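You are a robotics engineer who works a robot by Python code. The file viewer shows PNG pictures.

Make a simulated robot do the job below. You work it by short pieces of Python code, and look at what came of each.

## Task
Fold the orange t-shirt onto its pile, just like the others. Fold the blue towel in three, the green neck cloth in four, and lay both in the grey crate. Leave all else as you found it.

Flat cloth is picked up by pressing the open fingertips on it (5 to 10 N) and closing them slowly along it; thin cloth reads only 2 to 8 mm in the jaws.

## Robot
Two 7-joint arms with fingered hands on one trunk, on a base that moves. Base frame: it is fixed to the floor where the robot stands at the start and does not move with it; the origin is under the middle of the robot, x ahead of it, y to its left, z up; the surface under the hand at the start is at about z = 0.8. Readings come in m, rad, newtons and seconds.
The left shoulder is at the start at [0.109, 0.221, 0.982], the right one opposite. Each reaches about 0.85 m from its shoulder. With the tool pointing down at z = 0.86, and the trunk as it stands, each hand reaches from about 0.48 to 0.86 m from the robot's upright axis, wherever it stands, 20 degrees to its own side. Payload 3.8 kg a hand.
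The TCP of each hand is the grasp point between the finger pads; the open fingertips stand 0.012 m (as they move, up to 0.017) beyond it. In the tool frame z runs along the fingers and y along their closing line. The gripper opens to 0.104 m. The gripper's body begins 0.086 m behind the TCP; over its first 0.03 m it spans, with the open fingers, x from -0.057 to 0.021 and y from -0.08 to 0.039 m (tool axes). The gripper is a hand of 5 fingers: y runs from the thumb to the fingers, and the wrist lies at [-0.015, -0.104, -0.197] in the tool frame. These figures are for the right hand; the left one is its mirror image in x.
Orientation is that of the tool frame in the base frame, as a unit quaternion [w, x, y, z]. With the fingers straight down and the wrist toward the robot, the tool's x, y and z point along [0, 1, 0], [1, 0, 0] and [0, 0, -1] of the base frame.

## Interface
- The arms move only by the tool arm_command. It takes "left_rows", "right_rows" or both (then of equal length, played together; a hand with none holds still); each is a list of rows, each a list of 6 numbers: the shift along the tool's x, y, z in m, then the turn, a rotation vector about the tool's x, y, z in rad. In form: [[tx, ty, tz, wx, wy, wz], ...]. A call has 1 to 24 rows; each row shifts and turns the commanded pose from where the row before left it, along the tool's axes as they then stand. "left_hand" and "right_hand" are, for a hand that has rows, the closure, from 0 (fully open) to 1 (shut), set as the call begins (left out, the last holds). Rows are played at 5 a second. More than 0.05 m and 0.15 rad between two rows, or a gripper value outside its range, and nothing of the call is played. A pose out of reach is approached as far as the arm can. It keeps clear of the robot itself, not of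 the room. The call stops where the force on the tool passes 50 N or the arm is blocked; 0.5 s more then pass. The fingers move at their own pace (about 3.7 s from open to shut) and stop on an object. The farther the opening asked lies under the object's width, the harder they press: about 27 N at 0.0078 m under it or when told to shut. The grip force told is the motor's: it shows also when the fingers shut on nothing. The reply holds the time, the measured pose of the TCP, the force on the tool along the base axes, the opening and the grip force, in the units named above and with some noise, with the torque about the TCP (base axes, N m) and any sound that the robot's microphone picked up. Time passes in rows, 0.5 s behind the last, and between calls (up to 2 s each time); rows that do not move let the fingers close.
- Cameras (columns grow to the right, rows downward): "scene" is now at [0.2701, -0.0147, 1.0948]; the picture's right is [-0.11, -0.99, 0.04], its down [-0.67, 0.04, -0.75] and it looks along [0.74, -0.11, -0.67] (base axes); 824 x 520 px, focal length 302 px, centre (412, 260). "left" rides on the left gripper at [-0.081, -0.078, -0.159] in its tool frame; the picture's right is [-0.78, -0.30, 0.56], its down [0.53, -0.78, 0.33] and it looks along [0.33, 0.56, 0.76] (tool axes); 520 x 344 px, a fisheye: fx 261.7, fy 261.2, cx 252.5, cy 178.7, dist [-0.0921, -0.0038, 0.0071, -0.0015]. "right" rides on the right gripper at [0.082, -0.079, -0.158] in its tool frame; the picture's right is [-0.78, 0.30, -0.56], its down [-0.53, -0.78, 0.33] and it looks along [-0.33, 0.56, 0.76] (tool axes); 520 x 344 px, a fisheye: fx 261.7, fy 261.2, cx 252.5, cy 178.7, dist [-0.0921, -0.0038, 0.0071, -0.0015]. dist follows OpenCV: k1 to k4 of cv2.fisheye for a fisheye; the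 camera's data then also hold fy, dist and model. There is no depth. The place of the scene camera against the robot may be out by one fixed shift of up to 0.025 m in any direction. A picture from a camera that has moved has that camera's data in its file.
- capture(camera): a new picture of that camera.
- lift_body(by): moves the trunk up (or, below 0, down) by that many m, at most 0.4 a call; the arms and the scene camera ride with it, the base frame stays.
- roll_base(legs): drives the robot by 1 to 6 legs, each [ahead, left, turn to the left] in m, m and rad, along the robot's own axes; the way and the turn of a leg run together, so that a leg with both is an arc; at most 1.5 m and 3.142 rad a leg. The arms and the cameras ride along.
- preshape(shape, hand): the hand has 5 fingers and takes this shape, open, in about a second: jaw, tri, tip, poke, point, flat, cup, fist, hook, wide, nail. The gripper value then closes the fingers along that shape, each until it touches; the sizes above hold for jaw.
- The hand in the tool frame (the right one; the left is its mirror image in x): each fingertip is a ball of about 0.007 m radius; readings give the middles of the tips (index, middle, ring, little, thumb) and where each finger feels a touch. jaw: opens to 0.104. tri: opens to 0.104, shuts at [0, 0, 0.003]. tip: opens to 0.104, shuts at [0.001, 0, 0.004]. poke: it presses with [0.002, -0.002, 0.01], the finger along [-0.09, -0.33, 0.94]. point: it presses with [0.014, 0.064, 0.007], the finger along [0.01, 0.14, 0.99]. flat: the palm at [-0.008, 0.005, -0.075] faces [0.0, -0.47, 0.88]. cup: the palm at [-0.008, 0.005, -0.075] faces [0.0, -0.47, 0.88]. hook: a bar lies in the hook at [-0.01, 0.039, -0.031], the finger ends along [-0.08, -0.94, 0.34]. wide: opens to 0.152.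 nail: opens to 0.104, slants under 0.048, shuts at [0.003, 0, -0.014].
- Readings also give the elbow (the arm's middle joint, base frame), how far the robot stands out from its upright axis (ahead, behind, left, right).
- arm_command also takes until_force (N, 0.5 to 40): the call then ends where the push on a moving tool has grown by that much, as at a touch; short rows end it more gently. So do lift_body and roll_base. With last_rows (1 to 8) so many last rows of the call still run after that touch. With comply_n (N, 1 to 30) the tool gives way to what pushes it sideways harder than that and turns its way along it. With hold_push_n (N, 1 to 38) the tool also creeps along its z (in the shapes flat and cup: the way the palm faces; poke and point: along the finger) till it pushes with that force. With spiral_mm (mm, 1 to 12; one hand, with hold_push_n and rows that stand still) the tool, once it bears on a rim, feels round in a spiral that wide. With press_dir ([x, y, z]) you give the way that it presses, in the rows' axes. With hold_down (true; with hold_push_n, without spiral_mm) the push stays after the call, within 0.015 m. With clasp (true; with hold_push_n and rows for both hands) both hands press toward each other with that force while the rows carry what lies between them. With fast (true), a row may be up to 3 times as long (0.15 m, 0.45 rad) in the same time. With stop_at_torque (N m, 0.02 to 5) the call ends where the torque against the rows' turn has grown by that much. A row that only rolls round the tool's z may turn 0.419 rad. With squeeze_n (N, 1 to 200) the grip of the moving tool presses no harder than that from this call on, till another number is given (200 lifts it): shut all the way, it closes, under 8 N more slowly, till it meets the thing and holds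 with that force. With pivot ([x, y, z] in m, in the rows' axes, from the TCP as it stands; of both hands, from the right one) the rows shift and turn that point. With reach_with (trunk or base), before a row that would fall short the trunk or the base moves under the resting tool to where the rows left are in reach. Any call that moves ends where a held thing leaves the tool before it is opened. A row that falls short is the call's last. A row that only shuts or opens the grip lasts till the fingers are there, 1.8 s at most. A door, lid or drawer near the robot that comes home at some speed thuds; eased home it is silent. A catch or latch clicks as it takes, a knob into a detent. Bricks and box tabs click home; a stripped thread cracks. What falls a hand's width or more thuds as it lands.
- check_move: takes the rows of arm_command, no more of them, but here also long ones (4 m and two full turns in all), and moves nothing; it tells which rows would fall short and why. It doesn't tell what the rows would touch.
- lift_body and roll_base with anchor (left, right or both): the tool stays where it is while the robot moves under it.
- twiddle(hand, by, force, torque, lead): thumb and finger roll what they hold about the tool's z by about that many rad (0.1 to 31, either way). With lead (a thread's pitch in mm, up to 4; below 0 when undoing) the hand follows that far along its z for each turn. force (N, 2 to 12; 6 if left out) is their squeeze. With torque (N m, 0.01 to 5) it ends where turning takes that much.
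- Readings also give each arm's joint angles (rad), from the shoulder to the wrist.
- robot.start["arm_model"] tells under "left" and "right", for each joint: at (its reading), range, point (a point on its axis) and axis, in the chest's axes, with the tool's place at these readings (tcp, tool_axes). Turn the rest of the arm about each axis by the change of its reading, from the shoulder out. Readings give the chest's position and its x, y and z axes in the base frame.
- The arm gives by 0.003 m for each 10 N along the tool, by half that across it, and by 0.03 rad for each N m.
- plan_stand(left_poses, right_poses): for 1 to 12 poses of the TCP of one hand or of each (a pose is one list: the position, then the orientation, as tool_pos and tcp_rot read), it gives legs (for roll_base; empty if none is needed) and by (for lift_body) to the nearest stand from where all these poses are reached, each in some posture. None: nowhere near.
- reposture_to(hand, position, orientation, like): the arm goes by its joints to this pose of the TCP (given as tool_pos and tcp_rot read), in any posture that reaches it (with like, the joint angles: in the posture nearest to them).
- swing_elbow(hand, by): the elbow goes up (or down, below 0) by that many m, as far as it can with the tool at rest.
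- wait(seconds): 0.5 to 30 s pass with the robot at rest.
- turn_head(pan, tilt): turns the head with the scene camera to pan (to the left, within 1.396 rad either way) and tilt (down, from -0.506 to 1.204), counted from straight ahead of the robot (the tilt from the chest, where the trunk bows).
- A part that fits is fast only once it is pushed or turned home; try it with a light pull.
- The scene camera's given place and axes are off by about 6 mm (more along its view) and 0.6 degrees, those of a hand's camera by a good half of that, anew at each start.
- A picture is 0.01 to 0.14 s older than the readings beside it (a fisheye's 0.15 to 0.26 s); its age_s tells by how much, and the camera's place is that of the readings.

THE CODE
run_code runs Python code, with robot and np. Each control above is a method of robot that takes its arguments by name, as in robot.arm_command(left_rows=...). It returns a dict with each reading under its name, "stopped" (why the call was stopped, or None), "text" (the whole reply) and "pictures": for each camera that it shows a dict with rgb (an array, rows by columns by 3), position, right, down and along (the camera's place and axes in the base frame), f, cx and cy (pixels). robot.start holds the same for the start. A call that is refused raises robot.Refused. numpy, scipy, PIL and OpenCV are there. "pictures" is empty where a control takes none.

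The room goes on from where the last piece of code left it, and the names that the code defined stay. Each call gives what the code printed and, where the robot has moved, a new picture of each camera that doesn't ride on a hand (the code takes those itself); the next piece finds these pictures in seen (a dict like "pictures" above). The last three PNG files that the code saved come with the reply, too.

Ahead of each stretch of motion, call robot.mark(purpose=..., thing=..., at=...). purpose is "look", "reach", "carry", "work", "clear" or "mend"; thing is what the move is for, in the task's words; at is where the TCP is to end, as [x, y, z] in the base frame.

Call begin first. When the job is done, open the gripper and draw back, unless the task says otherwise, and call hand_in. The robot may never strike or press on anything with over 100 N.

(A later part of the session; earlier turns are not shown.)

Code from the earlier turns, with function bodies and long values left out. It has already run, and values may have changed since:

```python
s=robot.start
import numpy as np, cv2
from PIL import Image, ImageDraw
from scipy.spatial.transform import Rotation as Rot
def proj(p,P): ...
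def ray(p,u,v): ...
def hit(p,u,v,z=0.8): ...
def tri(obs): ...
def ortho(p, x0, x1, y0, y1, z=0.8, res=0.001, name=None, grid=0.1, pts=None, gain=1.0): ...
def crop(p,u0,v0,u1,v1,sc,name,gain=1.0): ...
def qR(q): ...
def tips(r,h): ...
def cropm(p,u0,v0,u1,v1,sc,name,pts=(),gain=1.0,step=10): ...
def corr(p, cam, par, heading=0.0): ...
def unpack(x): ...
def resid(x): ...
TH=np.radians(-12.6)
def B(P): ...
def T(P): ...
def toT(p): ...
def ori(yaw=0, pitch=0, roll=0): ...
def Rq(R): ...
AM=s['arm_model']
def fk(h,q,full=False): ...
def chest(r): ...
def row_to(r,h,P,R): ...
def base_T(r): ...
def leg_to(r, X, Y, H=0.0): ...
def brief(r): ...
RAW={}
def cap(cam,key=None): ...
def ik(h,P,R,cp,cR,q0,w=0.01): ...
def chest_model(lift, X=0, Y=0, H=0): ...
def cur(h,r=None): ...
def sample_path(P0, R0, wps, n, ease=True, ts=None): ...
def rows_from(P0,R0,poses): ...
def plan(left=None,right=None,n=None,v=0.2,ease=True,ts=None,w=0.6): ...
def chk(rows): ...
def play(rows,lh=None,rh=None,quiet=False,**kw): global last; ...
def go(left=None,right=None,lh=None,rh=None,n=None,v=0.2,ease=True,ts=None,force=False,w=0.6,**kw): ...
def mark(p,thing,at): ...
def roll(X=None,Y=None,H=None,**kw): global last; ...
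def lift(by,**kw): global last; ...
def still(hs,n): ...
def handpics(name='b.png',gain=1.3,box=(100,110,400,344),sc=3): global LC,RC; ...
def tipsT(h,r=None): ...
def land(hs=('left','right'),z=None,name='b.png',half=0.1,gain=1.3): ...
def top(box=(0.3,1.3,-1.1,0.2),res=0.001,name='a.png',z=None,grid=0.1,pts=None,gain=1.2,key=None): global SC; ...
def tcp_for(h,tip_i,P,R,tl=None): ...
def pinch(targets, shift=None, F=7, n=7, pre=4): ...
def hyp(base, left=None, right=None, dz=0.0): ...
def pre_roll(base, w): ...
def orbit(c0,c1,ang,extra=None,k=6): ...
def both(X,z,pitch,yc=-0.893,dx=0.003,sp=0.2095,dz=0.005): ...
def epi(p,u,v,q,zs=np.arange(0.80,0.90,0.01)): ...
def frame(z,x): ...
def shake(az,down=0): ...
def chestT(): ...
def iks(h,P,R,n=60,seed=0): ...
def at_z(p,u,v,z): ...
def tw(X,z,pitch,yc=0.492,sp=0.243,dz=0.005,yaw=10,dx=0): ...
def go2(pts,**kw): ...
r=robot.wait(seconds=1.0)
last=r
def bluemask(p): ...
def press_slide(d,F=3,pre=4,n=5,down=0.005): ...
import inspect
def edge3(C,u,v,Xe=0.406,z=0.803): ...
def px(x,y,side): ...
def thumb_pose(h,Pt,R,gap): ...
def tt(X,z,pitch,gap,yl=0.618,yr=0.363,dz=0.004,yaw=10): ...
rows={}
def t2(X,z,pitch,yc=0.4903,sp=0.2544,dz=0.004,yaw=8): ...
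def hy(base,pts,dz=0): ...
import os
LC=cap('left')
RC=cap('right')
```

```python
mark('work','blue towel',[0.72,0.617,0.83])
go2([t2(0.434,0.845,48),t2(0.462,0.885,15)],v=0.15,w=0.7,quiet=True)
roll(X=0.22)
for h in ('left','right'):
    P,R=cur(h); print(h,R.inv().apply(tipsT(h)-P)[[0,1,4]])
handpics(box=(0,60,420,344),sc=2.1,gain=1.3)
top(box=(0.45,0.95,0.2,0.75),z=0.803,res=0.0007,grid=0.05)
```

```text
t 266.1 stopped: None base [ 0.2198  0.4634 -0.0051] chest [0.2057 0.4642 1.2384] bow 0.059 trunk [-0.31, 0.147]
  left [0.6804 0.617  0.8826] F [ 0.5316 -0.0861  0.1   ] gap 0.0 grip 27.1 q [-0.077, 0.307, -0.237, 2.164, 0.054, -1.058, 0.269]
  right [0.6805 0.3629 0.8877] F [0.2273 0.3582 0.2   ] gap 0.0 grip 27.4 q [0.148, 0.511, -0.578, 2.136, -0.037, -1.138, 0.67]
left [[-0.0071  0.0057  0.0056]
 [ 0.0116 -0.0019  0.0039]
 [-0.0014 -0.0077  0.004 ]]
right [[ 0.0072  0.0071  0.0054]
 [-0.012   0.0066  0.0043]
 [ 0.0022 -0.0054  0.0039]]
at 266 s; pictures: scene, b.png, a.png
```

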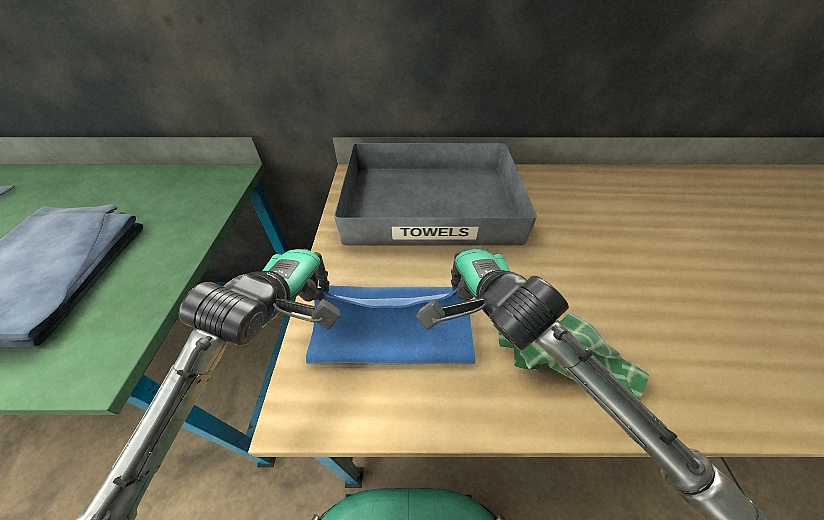

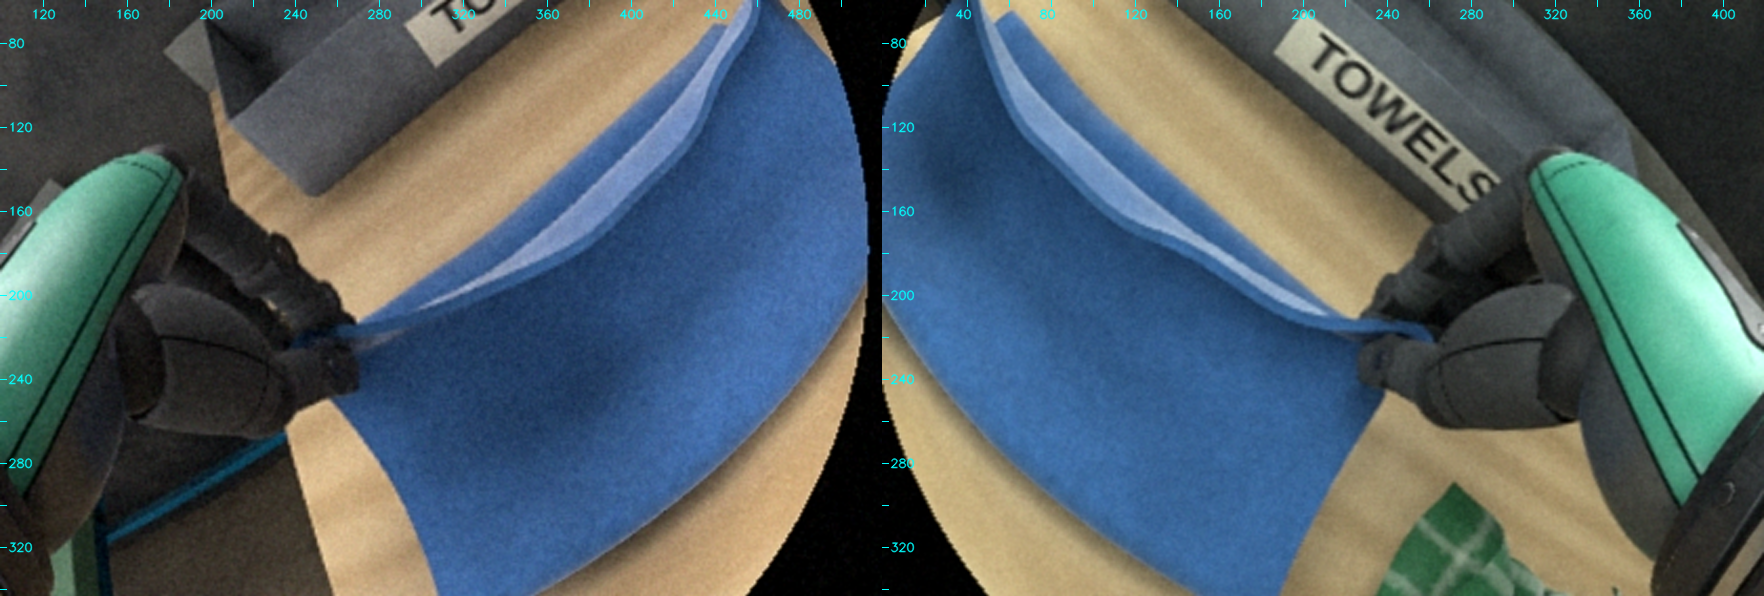

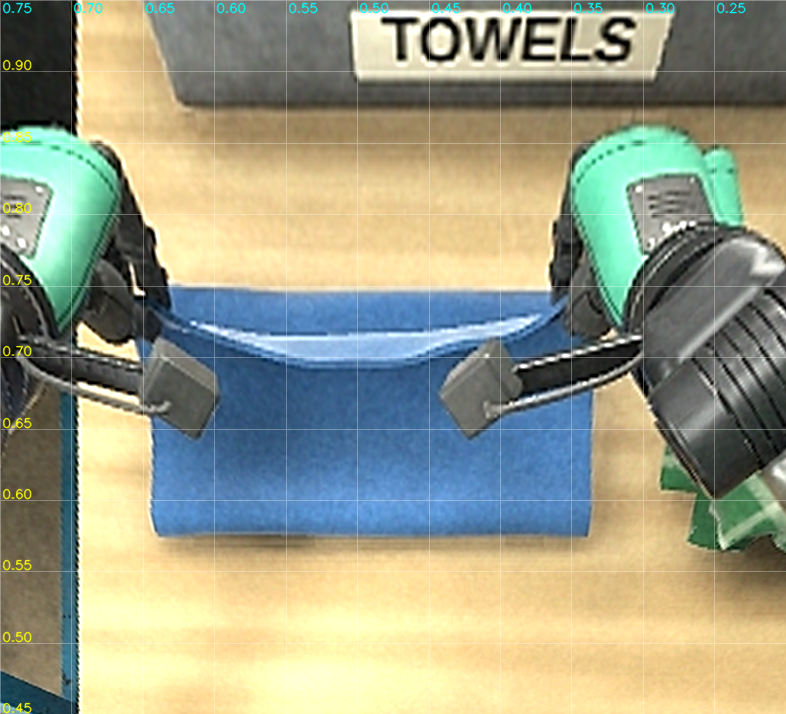

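```python
go2([t2(0.703,0.862,-18,sp=0.258),t2(0.722,0.829,-42,sp=0.26)],v=0.1,w=0.65)
print(tipsT('left'),tipsT('right'))
handpics(box=(0,60,420,344),sc=2.1,gain=1.3)
top(box=(0.45,0.95,0.2,0.75),z=0.81,res=0.0007,grid=0.05)
```

```text
t 268.8 stopped: None base [ 0.2193  0.4635 -0.0051] chest [0.2035 0.4644 1.2382] bow 0.057 trunk [-0.31, 0.147]
  left [0.7203 0.6202 0.8296] F [ 0.1538 -1.6051  0.3   ] gap 0.0 grip 26.8 q [0.817, 0.192, -0.534, 1.042, 0.508, -1.744, 0.208]
  right [0.72   0.3609 0.8345] F [ 0.1389  1.6705 -0.1   ] gap 0.0 grip 27.2 q [0.904, 0.148, -0.719, 0.981, 0.632, -1.703, 0.337]
  > left joints allow a turn about the tool's z of: [0.873, -1.047]
  > right joints allow a turn about the tool's z of: [0.873, -0.873]
[[0.7194 0.6134 0.8228]
 [0.7179 0.6322 0.828 ]
 [0.7249 0.6482 0.8295]
 [0.7353 0.6617 0.8372]
 [0.7117 0.6199 0.8318]] [[0.7202 0.3682 0.8263]
 [0.7231 0.3507 0.8282]
 [0.7237 0.3334 0.8335]
 [0.7354 0.3197 0.8424]
 [0.7137 0.3617 0.8346]]
at 269 s; pictures: scene, b.png, a.png
```

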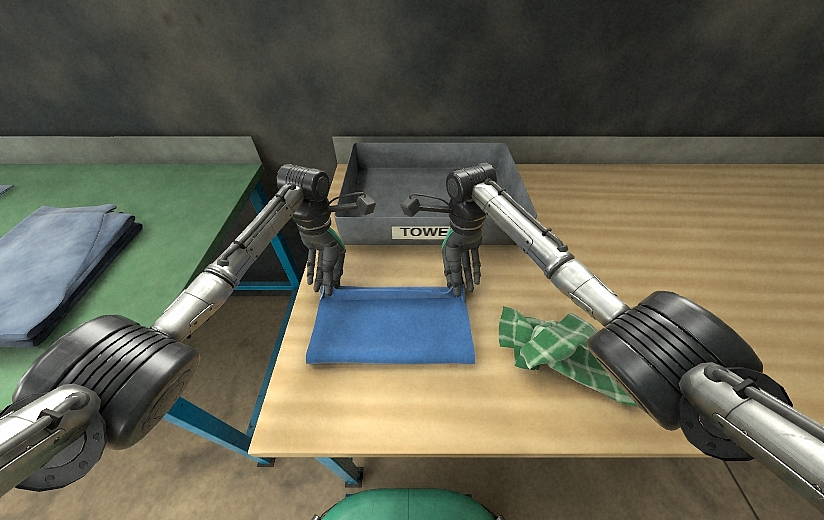

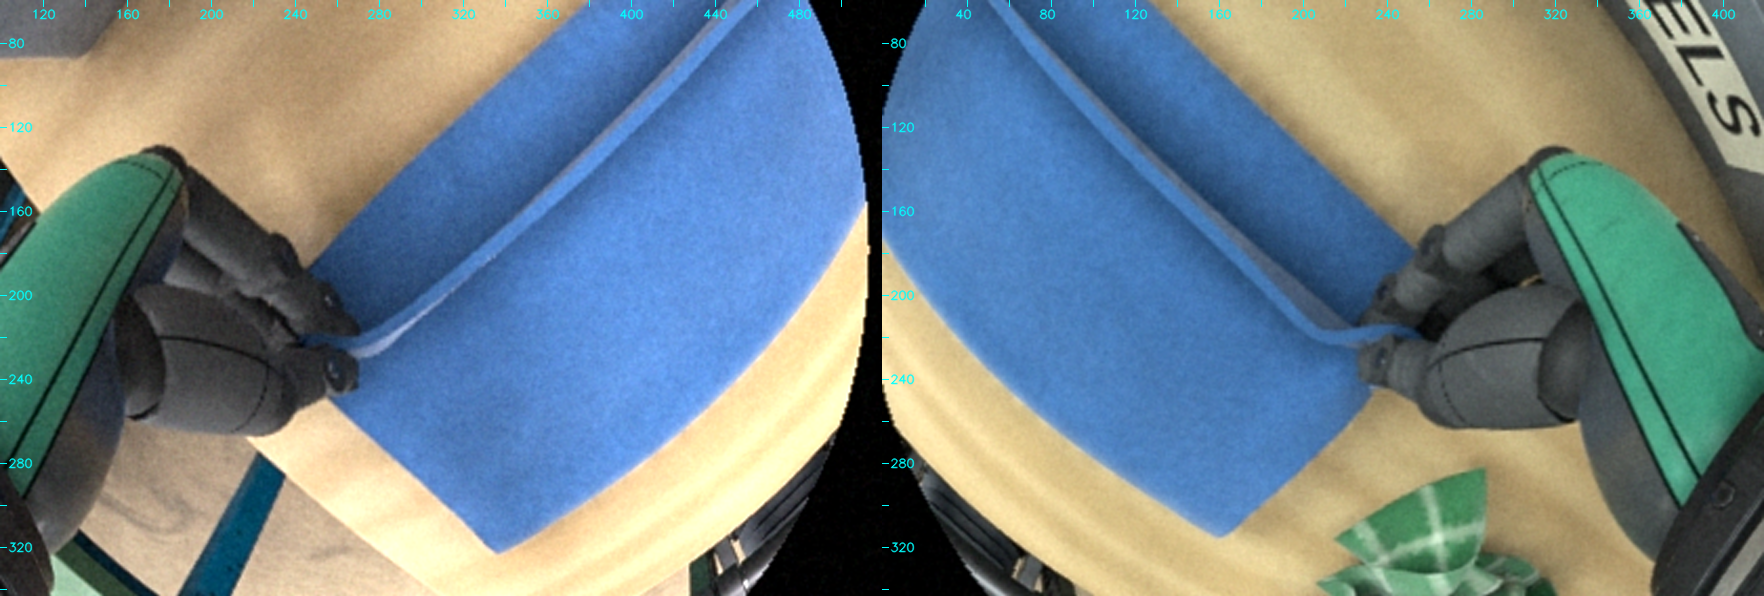

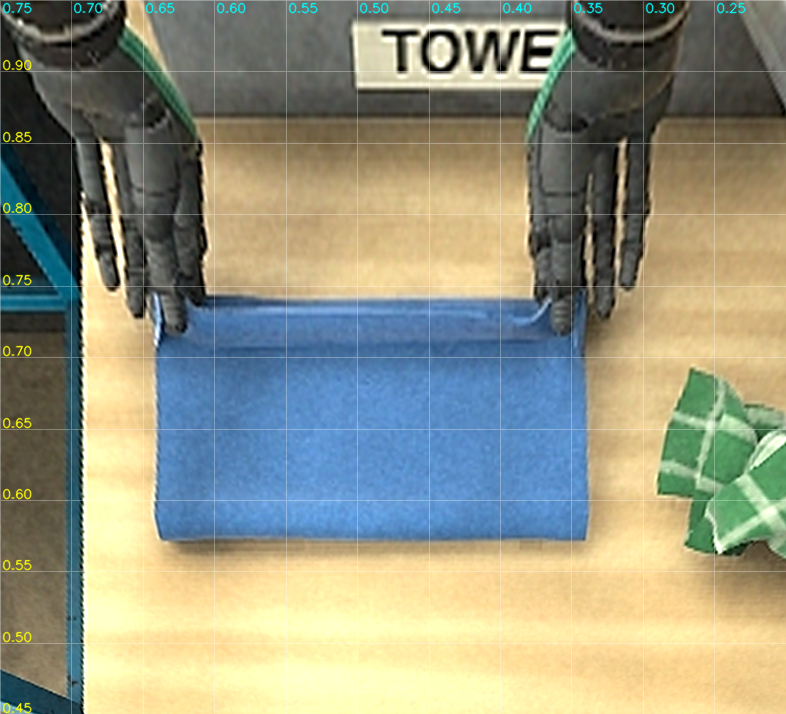

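```python
def fing_pose(Pf,R,gap): return (np.array(Pf)-R.apply([0,(gap/2+0.007),0.004]),R)
def tf(X,z,pitch,gap,sp,yc=0.4903,dz=0.004,yaw=8):
    return fing_pose([X,yc+sp/2,z],ori(-yaw,pitch,0),gap),fing_pose([X,yc-sp/2,z+dz],ori(yaw,pitch,0),gap)
ts=np.array([0,0.5,1.0,1.5,2.0,2.4]); FX=[0.723,0.738,0.757,0.776,0.788,0.79]; FZ=[0.824,0.826,0.826,0.822,0.817,0.816]; PP=[-42,-35,-26,-17,-11,-10]; SP=[0.259,0.258,0.254,0.245,0.234,0.23]
g=0.054
rows={}
for i,h in enumerate(('left','right')):
    W=[]
    for k in range(1,13):
        t=0.2*k; gg=min(g,0.028*(t+0.1))
        f=lambda A:np.interp(t,ts,A)
        W.append(tf(f(FX),f(FZ),f(PP),gg,f(SP))[i])
    rows[h]=rows_from(*cur(h),W)
print(np.round(rows['left'],3)[:3]);print(chk(rows))
play(rows,lh=1-g/0.104,rh=1-g/0.104)
print(tipsT('left'),tipsT('right'))
handpics(box=(0,60,420,344),sc=2.1,gain=1.3)
top(box=(0.45,0.95,0.2,0.75),z=0.81,res=0.0007,grid=0.05)
```

```text
[[ 0.001 -0.002 -0.006 -0.046 -0.001  0.001]
 [ 0.001  0.001 -0.004 -0.049  0.     0.   ]
 [ 0.     0.002 -0.003 -0.056 -0.    -0.   ]]
every row is in reach
t 271.7 stopped: None base [ 0.2193  0.4635 -0.0051] chest [0.2033 0.4643 1.2383] bow 0.057 trunk [-0.31, 0.147]
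  left [0.7577 0.6102 0.8267] F [0.5856 0.1309 0.1   ] gap 0.0538 grip 0.0 q [0.527, 0.33, -0.497, 1.51, 0.354, -1.335, 0.318]
  right [0.7575 0.37   0.8298] F [ 0.1412 -0.1734  0.2   ] gap 0.0531 grip 0.1 q [0.649, 0.337, -0.721, 1.473, 0.394, -1.314, 0.503]
  > left joints allow a turn about the tool's z of: [1.571, -1.745]
  > right joints allow a turn about the tool's z of: [1.571, -1.571]
[[0.7893 0.5997 0.8173]
 [0.792  0.6166 0.8158]
 [0.7957 0.6337 0.8214]
 [0.8025 0.6476 0.8328]
 [0.723  0.6151 0.8309]] [[0.7892 0.3804 0.8198]
 [0.7923 0.3633 0.82  ]
 [0.7946 0.348  0.8239]
 [0.8016 0.3342 0.8362]
 [0.7217 0.3644 0.8326]]
at 272 s; pictures: scene, b.png, a.png
```

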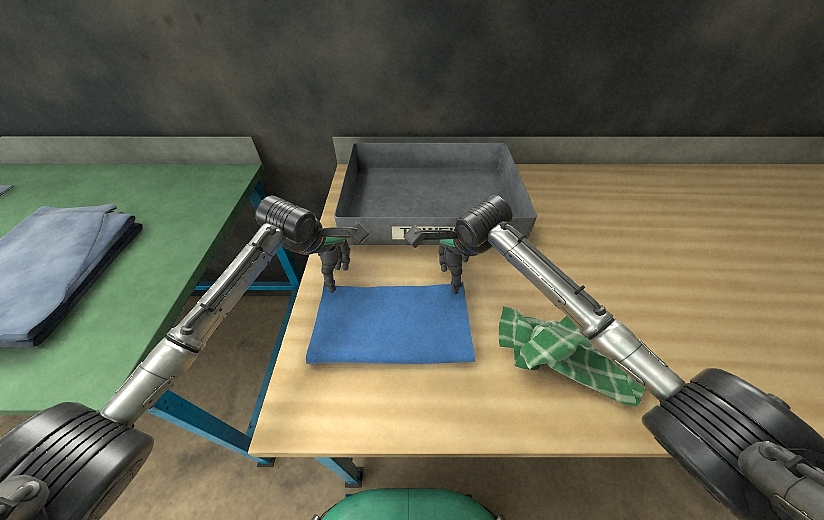

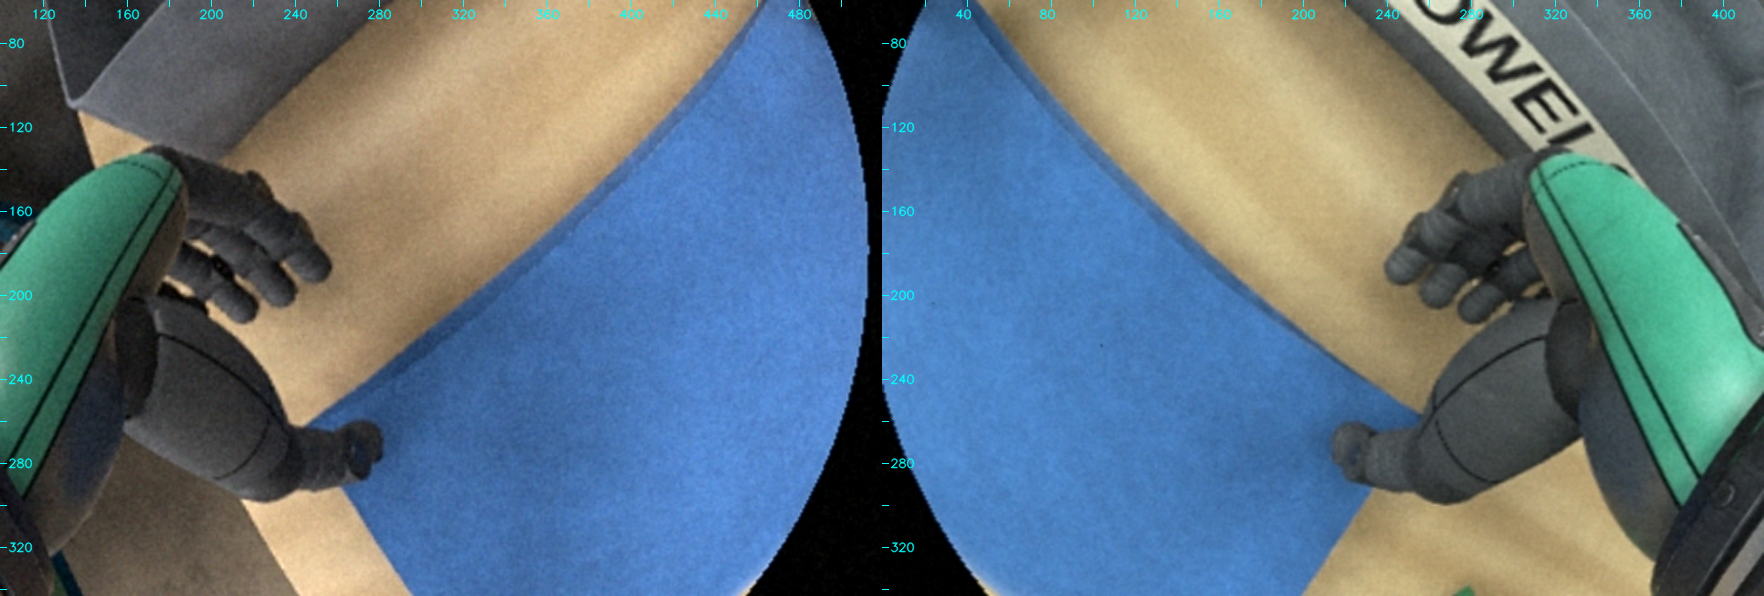

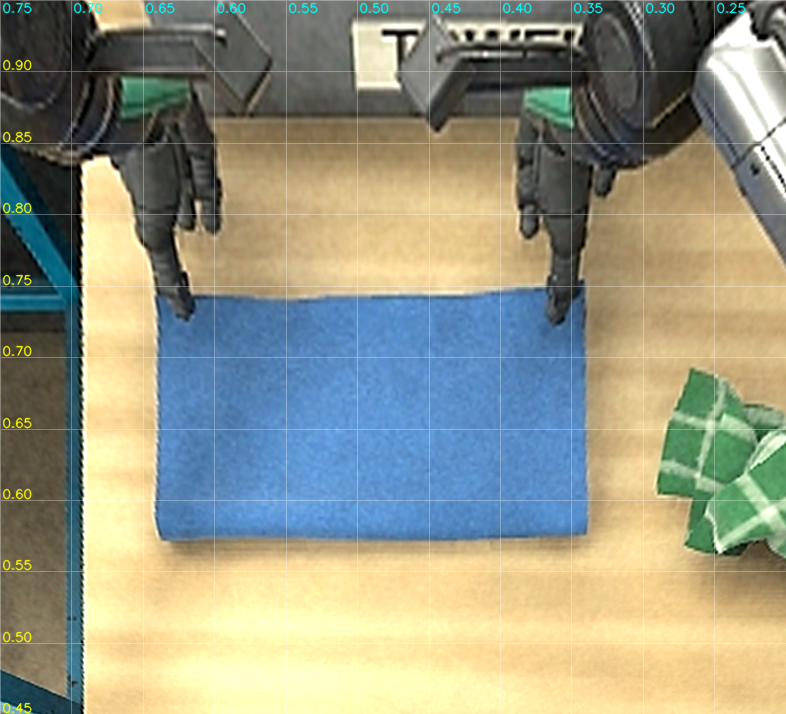

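```python
mark('reach','blue towel',[0.728,0.60,0.815])
g=0.041
pts=[tf(0.772,0.820,-10,g,0.222),tf(0.757,0.8135,-10,g,0.216,dz=0.005)]
go2(pts,v=0.05,lh=1-g/0.104,rh=1-g/0.104)
print(tipsT('left'),tipsT('right'))
land(z=0.812,half=0.07)
```

```text
t 273.6 stopped: None base [ 0.2193  0.4634 -0.0051] chest [0.2033 0.4643 1.2383] bow 0.057 trunk [-0.31, 0.147]
  left [0.7307 0.6017 0.822 ] F [0.6613 0.2503 0.1   ] gap 0.0387 grip 0.0 q [0.447, 0.349, -0.501, 1.62, 0.33, -1.354, 0.368]
  right [0.7304 0.3794 0.8276] F [ 0.4122 -0.0103  0.    ] gap 0.0394 grip 0.1 q [0.586, 0.356, -0.733, 1.581, 0.356, -1.353, 0.564]
  > left joints allow a turn about the tool's z of: [1.745, -2.094]
  > right joints allow a turn about the tool's z of: [1.745, -1.745]
[[0.7569 0.5912 0.8138]
 [0.7573 0.6092 0.8135]
 [0.7615 0.6261 0.817 ]
 [0.7676 0.6395 0.8276]
 [0.7028 0.6054 0.8239]] [[0.7552 0.3888 0.8185]
 [0.759  0.3721 0.8191]
 [0.763  0.356  0.8228]
 [0.7679 0.3414 0.8352]
 [0.7019 0.3757 0.8296]]
at 274 s; pictures: scene, b.png
```

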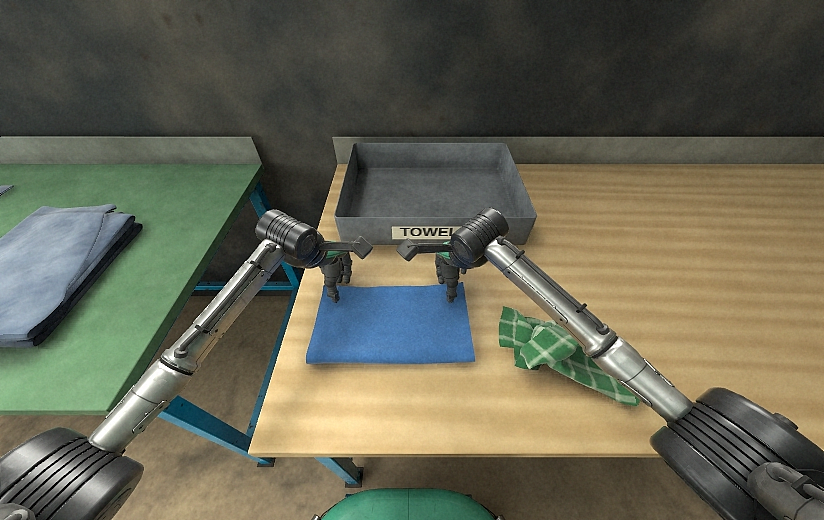

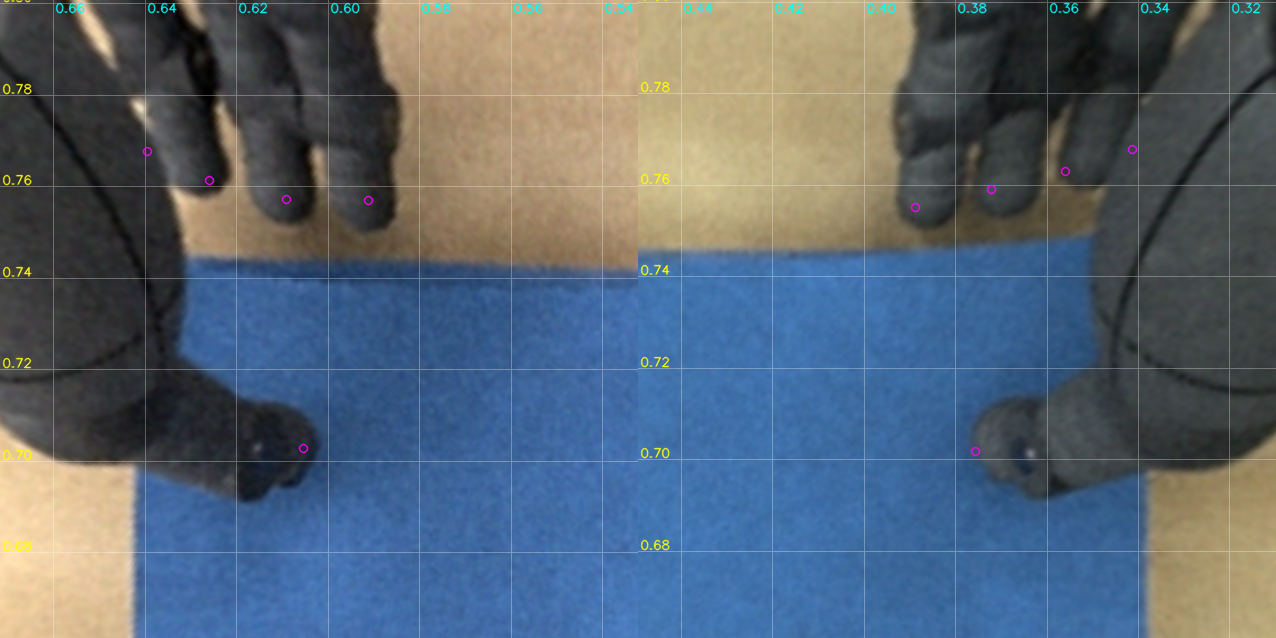

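```python
mark('work','blue towel',[0.722,0.60,0.814])
rows=plan(left=[(cur('left')[0]+[0,0,-0.007],cur('left')[1])],right=[(cur('right')[0]+[0,0,-0.007],cur('right')[1])],n=2,ease=False)
for h in rows: rows[h]+=[[0.0]*6]*3
play(rows,hold_push_n=5,quiet=True)
print({h:(cur(h)[0],last[h+'_wrist_force'][2]) for h in rows},last['stopped'])
rows={}
for h,sg in (('left',-1),('right',1)):
    P,R=cur(h)
    W=[(P+np.array([-0.009,0,-0.0005])*min(1,k/5),ori(sg*8,-10-10*min(1,k/5),0)) for k in range(1,9)]
    rows[h]=rows_from(P,R,W)
play(rows,lh=1,rh=1,hold_push_n=5)
for h in ('left','right'):
    P,R=cur(h); print(h,R.inv().apply(tipsT(h)-P)[[0,1,4]])
handpics(box=(120,120,380,320),sc=3.4,gain=1.4)
top(box=(0.45,0.95,0.2,0.75),z=0.81,res=0.0007,grid=0.05)
```

```text
{'left': (array([0.7309, 0.6012, 0.8145]), 5.3), 'right': (array([0.7306, 0.3793, 0.8191]), 5.0)} None
t 277.3 stopped: None base [ 0.2193  0.4634 -0.0051] chest [0.2028 0.464  1.2379] bow 0.057 trunk [-0.31, 0.147]
  left [0.7211 0.6009 0.8124] F [ 0.0356 -2.4513  2.8   ] gap 0.0 grip 26.4 q [0.536, 0.298, -0.518, 1.482, 0.382, -1.491, 0.332]
  right [0.7221 0.3794 0.8181] F [1.5385 1.3686 2.7   ] gap 0.0 grip 23.3 q [0.658, 0.291, -0.728, 1.435, 0.456, -1.463, 0.496]
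  > left joints allow a turn about the tool's z of: [1.396, -1.745]
  > right joints allow a turn about the tool's z of: [1.571, -1.396]
left [[-0.0045  0.0017  0.0039]
 [ 0.0108  0.003   0.0042]
 [ 0.0012 -0.0156  0.0039]]
right [[ 0.0068  0.0055  0.0044]
 [-0.0123  0.0042  0.0063]
 [-0.0004 -0.0163  0.0052]]
at 278 s; pictures: scene, b.png, a.png
```

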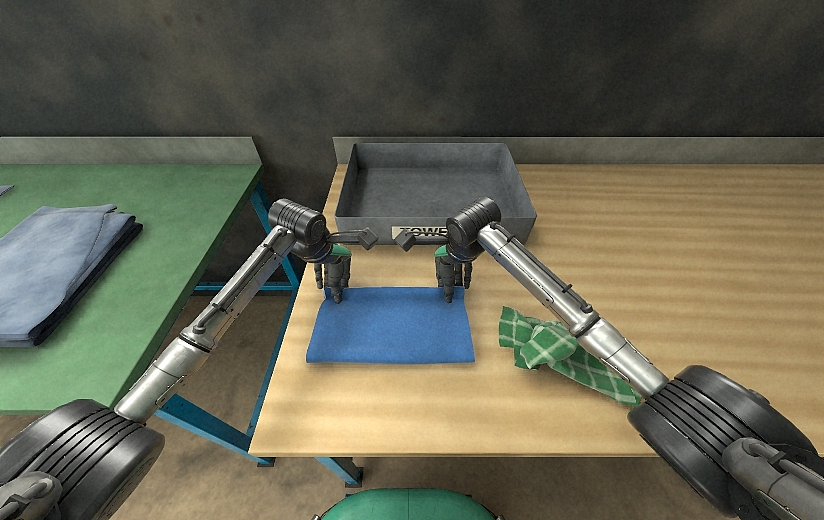

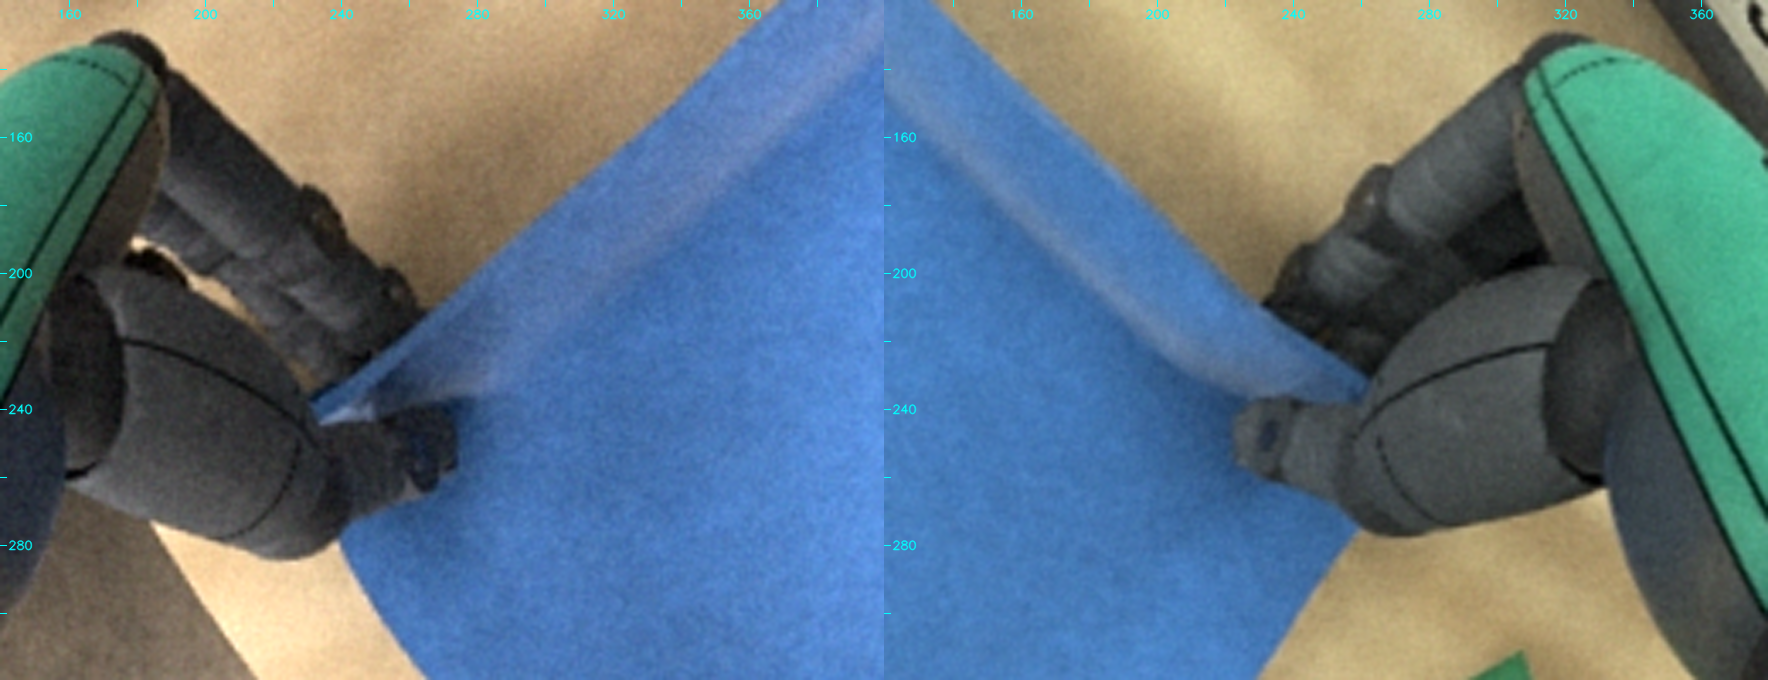

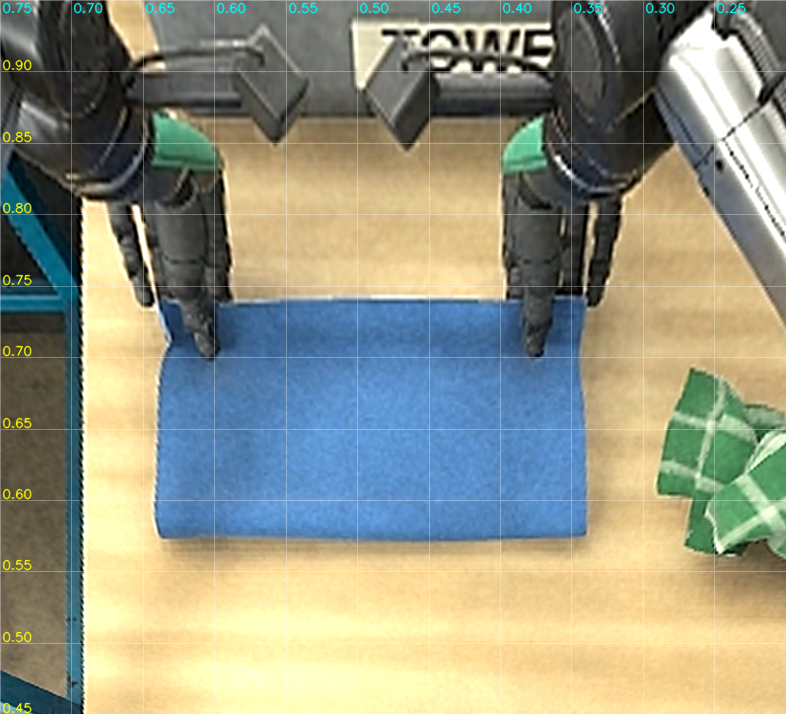

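```python
def t3(X,z,pitch,yc=0.405,sp=0.2225): return tw(X,z,pitch,yc,sp,0.005,8)
for dzz in (0,-0.05,-0.09):
    print(dzz,hy((0.2193,0.4635,0),[t3(0.8,1.05,25),t3(0.95,1.05,40),t3(1.06,1.03,52),t3(1.07,0.95,50),t3(1.04,0.88,32),t3(1.0,0.83,14)],dzz))
```

```text
0 left hand would fall short: row 3, 4, 5, 6 (row 3: the arm is stretched; short by 0.022 m and 0.035 rad; the last pose is in reach with the trunk moved by -0.2 m; with reach_with the robot looks for a place from which the rows are in reach)
right hand would fall short: row 4, 5, 6 (row 4: the arm is stretched; short by 0.079 m and 0.035 rad; the last pose is in reach with the trunk moved by -0.15 m; with reach_with the robot looks for a place from which the rows are in reach)
-0.05 left hand would fall short: row 3, 4, 5, 6 (row 3: the arm is stretched; short by 0.008 m and 0.017 rad; the last pose is in reach with the trunk moved by -0.2 m; with reach_with the robot looks for a place from which the rows are in reach)
right hand would fall short: row 4, 5, 6 (row 4: the arm is stretched; short by 0.042 m and 0.017 rad; the last pose is in reach with the trunk moved by -0.15 m; with reach_with the robot looks for a place from which the rows are in reach)
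-0.09 left hand would fall short: row 4, 5, 6 (row 4: the arm is stretched; short by 0.068 m and 0.035 rad; the last pose is in reach with the trunk moved by -0.05 m; with reach_with the robot looks for a place from which the rows are in reach)
right hand would fall short: row 4, 5, 6 (row 4: the arm is stretched; short by 0.019 m and 0.0 rad; the last pose is in reach with the trunk moved by -0.15 m; with reach_with the robot looks for a place from which the rows are in reach)
at 278 s; pictures: scene
```

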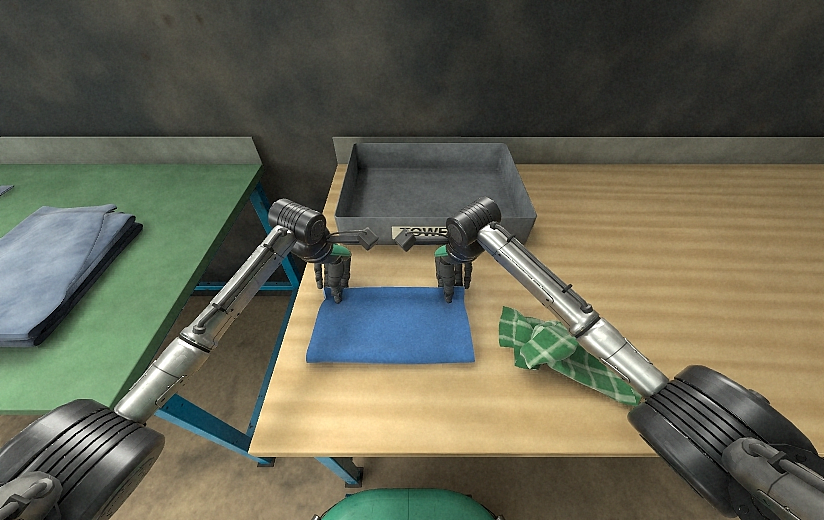

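```python
def chestinfo(r):
    b=r['robot x, y, heading']; c=np.array(r['chest position']); d=Rot.from_euler('z',-b[2]).apply(c-[b[0],b[1],0])
    return d.round(3), round(-np.arcsin(r['chest axes'][0][2]),3), r['trunk travel left (down, up)'], r['stands out'], base_T(r)
for nm,r_ in [('s',s),('r',r),('last',last)]+[(k,v[3]) for k,v in RAW.items()]:
    try: print(nm,chestinfo(r_))
    except Exception as e: print(nm,'-',e)
for j in AM['right']['joints'] if 'joints' in AM['right'] else AM['right']: print(j)
```

```text
s (array([ 0.075, -0.001,  0.996]), np.float64(0.359), [-0.085, 0.371], [0.65, 0.32, 0.46, 0.58], array([-0.0029,  0.0006,  0.2199]))
r (array([-0.029, -0.   ,  1.368]), np.float64(0.002), [-0.435, 0.021], [0.5, 0.36, 0.42, 0.51], array([-0.0616,  0.4656, -0.0001]))
last (array([-0.017,  0.001,  1.238]), np.float64(0.058), [-0.31, 0.147], [0.58, 0.39, 0.37, 0.36], array([ 0.2193,  0.4634, -0.0051]))
S2 - 'robot x, y, heading'
R2 - 'robot x, y, heading'
L2 - 'robot x, y, heading'
S3 - 'robot x, y, heading'
S10 - 'robot x, y, heading'
at
range
point
axis
slides
tcp
tool_axes
at 278 s; pictures: none, as the robot has not moved
```

```python
def toB(w):
    P,R=w; q=(Rot.from_euler('z',TH,degrees=abs(TH)>1)*R).as_quat(); return [float(x) for x in B(np.array(P))]+[float(q[3]),float(q[0]),float(q[1]),float(q[2])]
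print(toB(cur('left')),last['left_tool_pos'],last['left_tcp_rot'])
for pts in ([t3(1.07,0.95,50),t3(1.04,0.88,32),t3(1.0,0.83,14)],[t3(1.04,0.95,55),t3(1.01,0.88,30),t3(0.98,0.83,10)]):
    r_=robot.plan_stand(left_poses=[toB(p[0]) for p in pts],right_poses=[toB(p[1]) for p in pts]); print(r_['text'] if isinstance(r_,dict) else r_)
```

```text
[0.8348000000000001, 0.4291000000000001, 0.8124, -0.14503379681244472, 0.80818832982383, 0.5621309917834065, -0.09902307506504847] [0.8348, 0.4291, 0.8124] [-0.145, 0.808, 0.562, -0.099]
legs: [[0.075, -0.15, 0.0]]
by: -0.2
legs: []
by: -0.3
at 278 s; pictures: scene
```

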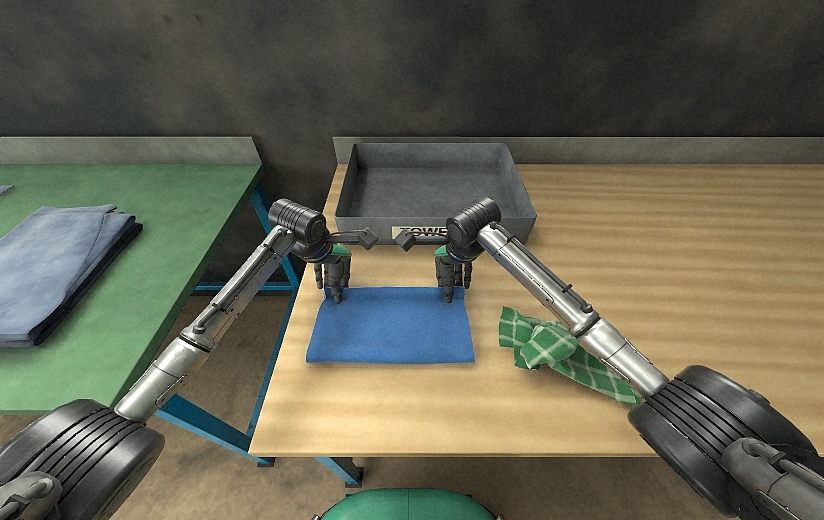

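```python
print(len(os.listdir('pics')),sorted(os.listdir('pics'))[:60])
def chest_at(lift_,bx,by):
    L=[-0.085,0,0.225,0.35]; X=[0.125,0.075,-0.017,-0.029]; Z=[0.895,0.996,1.238,1.368]; Bw=[0.52,0.359,0.058,0.002]
    from scipy.interpolate import PchipInterpolator as PI
    return np.array([bx+PI(L,X)(lift_),by,PI(L,Z)(lift_)]),Rot.from_euler('y',float(PI(L,Bw)(lift_))).as_matrix()
def reach_ok(pts,lift_,bx,by):
    cp,cR=chest_at(lift_,bx,by); out=[]
    for i,h in enumerate(('left','right')):
        q=np.array(last[h+'_joint angles'])
        for p in pts:
            q,e=ik(h,p[i][0],p[i][1],cp,cR,q); out.append((round(e,3),round(q[3],2)))
    return out
pts=[t3(0.8,1.05,25),t3(0.95,1.05,40),t3(1.06,1.03,52),t3(1.07,0.95,50),t3(1.04,0.88,32),t3(1.0,0.83,14)]
for l in (0.225,0.14,0.08,0.03,0.0):
    o=reach_ok(pts,l,0.22,0.41); print(l,[(float(a),float(b)) for a,b in o[:6]])
print(AM['right']['point'],AM['right']['range'])
```

```text
568 ['000_left.json', '000_left.png', '000_right.json', '000_right.png', '000_scene.json', '000_scene.png', '001_scene.json', '001_scene.png', '002_left.json', '002_left.png', '003_right.json', '003_right.png', '005_scene.json', '005_scene.png', '006_left.json', '006_left.png', '007_right.json', '007_right.png', '013_scene.json', '013_scene.png', '020_scene.json', '020_scene.png', '023_scene.json', '023_scene.png', '024_scene.json', '024_scene.png', '025_right.json', '025_right.png', '026_left.json', '026_left.png', '028_scene.json', '028_scene.png', '029_scene.json', '029_scene.png', '060_scene.json', '060_scene.png', '063_left.json', '063_left.png', '064_right.json', '064_right.png', '065_scene.json', '065_scene.png', '066_left.json', '066_left.png', '067_right.json', '067_right.png', '069_left.json', '069_left.png', '070_right.json',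 '070_right.png', '071_scene.json', '071_scene.png', '073_left.json', '073_left.png', '074_right.json', '074_right.png', '075_scene.json', '075_scene.png', '078_left.json', '078_left.png']
0.225 [(0.0, 1.97), (0.0, 1.36), (0.006, 0.19), (0.076, 0.06), (0.084, 0.27), (0.069, 0.24)]
0.14 [(0.0, 2.07), (0.0, 1.55), (0.0, 0.88), (0.0, 0.58), (0.0, 0.63), (0.0, 0.58)]
0.08 [(0.0, 2.11), (0.0, 1.66), (0.0, 1.13), (0.0, 1.0), (0.0, 1.03), (0.0, 1.0)]
0.03 [(0.0, 2.11), (0.0, 1.72), (0.0, 1.28), (0.0, 1.22), (0.0, 1.24), (0.0, 1.22)]
0.0 [(0.0, 2.09), (0.0, 1.73), (0.0, 1.33), (0.0, 1.31), (0.0, 1.34), (0.0, 1.31)]
[[0.0396, -0.152, 0.0002], [0.0396, -0.221, 0.0002], [0.0481, -0.308, -0.0059], [0.0864, -0.5108, 0.003], [0.1493, -0.4811, 0.0869], [0.2573, -0.3648, 0.2436], [0.3037, -0.3645, 0.2141]] [[-1.15192, 2.96706], [-0.40143, 2.56563], [-2.56563, 2.56563], [0.03491, 2.51327], [-2.86234, 2.86234], [-2.00713, 2.00713], [-3.00197, 3.00197]]
at 278 s; pictures: none, as the robot has not moved
```

```python
import json
L=[]
for f in sorted(os.listdir('pics')):
    if f.endswith('scene.json'):
        j=json.load(open('pics/'+f)); j=j.get('camera',j)
        if 'position' in j: L.append((f,T(j['position']).round(3),round(float(np.degrees(np.arcsin(-j['along'][2]))),0)))
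prev=None
for x in L:
    k=(round(x[1][0],2),round(x[1][2],2),x[2])
    if k!=prev: print(x)
    prev=k
```

```text
('000_scene.json', array([0.267, 0.045, 1.095]), 42.0)
('005_scene.json', array([ 0.243, -0.048,  1.12 ]), 28.0)
('023_scene.json', array([ 0.154, -0.533,  1.319]), 22.0)
('028_scene.json', array([ 0.178, -0.432,  1.26 ]), 52.0)
('123_scene.json', array([ 0.388, -0.432,  1.261]), 52.0)
('188_scene.json', array([ 0.328, -0.526,  1.261]), 52.0)
('244_scene.json', array([ 0.305, -0.516,  1.261]), 52.0)
('255_scene.json', array([ 0.26 , -0.538,  1.482]), 45.0)
('260_scene.json', array([ 0.276, -0.892,  1.482]), 45.0)
('273_scene.json', array([ 0.335, -0.891,  1.239]), 53.0)
('279_scene.json', array([ 0.385, -0.891,  1.237]), 53.0)
('292_scene.json', array([ 0.284, -0.89 ,  1.238]), 53.0)
('313_scene.json', array([ 0.285, -0.89 ,  1.237]), 54.0)
('327_scene.json', array([0.253, 0.352, 1.32 ]), 49.0)
('364_scene.json', array([0.222, 0.353, 1.482]), 45.0)
('578_scene.json', array([0.043, 0.465, 1.483]), 45.0)
('589_scene.json', array([0.107, 0.465, 1.48 ]), 45.0)
('592_scene.json', array([0.105, 0.465, 1.48 ]), 45.0)
('596_scene.json', array([0.127, 0.465, 1.346]), 48.0)
('650_scene.json', array([0.341, 0.464, 1.346]), 48.0)
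at 278 s; pictures: none, as the robot has not moved
```

View /tmp/nonexistent.png

```text
The path /tmp/nonexistent.png does not exist. Please provide a valid path.
```

```python
a=np.array(Image.open('pics/279_scene.png').convert('RGB'))
# hand pictures that look back at the robot
cands=[]
for f in sorted(os.listdir('pics')):
    if f.endswith('left.json') or f.endswith('right.json'):
        j=json.load(open('pics/'+f)); j=j.get('camera',j)
        if 'along' in j: cands.append((round(float(T(j['along'])[0]),2),f,T(j['position']).round(2),T(j['along']).round(2)))
cands.sort(key=lambda x:x[0]); 
for c in cands[:8]: print(c)
Image.fromarray(a).save('a.png')
ims=[np.array(Image.open('pics/'+c[1].replace('json','png')).convert('RGB')) for c in cands[:6]]
Image.fromarray(np.vstack([np.hstack(ims[:3]),np.hstack(ims[3:])])).save('b.png')
```

```text
(-0.17, '520_left.json', array([0.74, 0.33, 1.45]), array([-0.17,  0.96, -0.22]))
(-0.16, '098_right.json', array([ 0.6 , -0.58,  1.  ]), array([-0.16, -0.34, -0.93]))
(-0.13, '242_left.json', array([ 0.58, -0.45,  1.  ]), array([-0.13,  0.7 , -0.7 ]))
(-0.13, '247_left.json', array([ 0.58, -0.44,  0.97]), array([-0.13,  0.7 , -0.7 ]))
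(-0.1, '089_right.json', array([ 0.57, -0.58,  1.04]), array([-0.1 , -0.33, -0.94]))
(-0.08, '253_left.json', array([ 0.57, -0.54,  1.34]), array([-0.08,  0.82, -0.57]))
(-0.05, '654_left.json', array([0.76, 0.53, 1.  ]), array([-0.05,  0.34, -0.94]))
(-0.05, '655_right.json', array([0.76, 0.45, 1.  ]), array([-0.05, -0.35, -0.94]))
at 278 s; pictures: a.png, b.png
```

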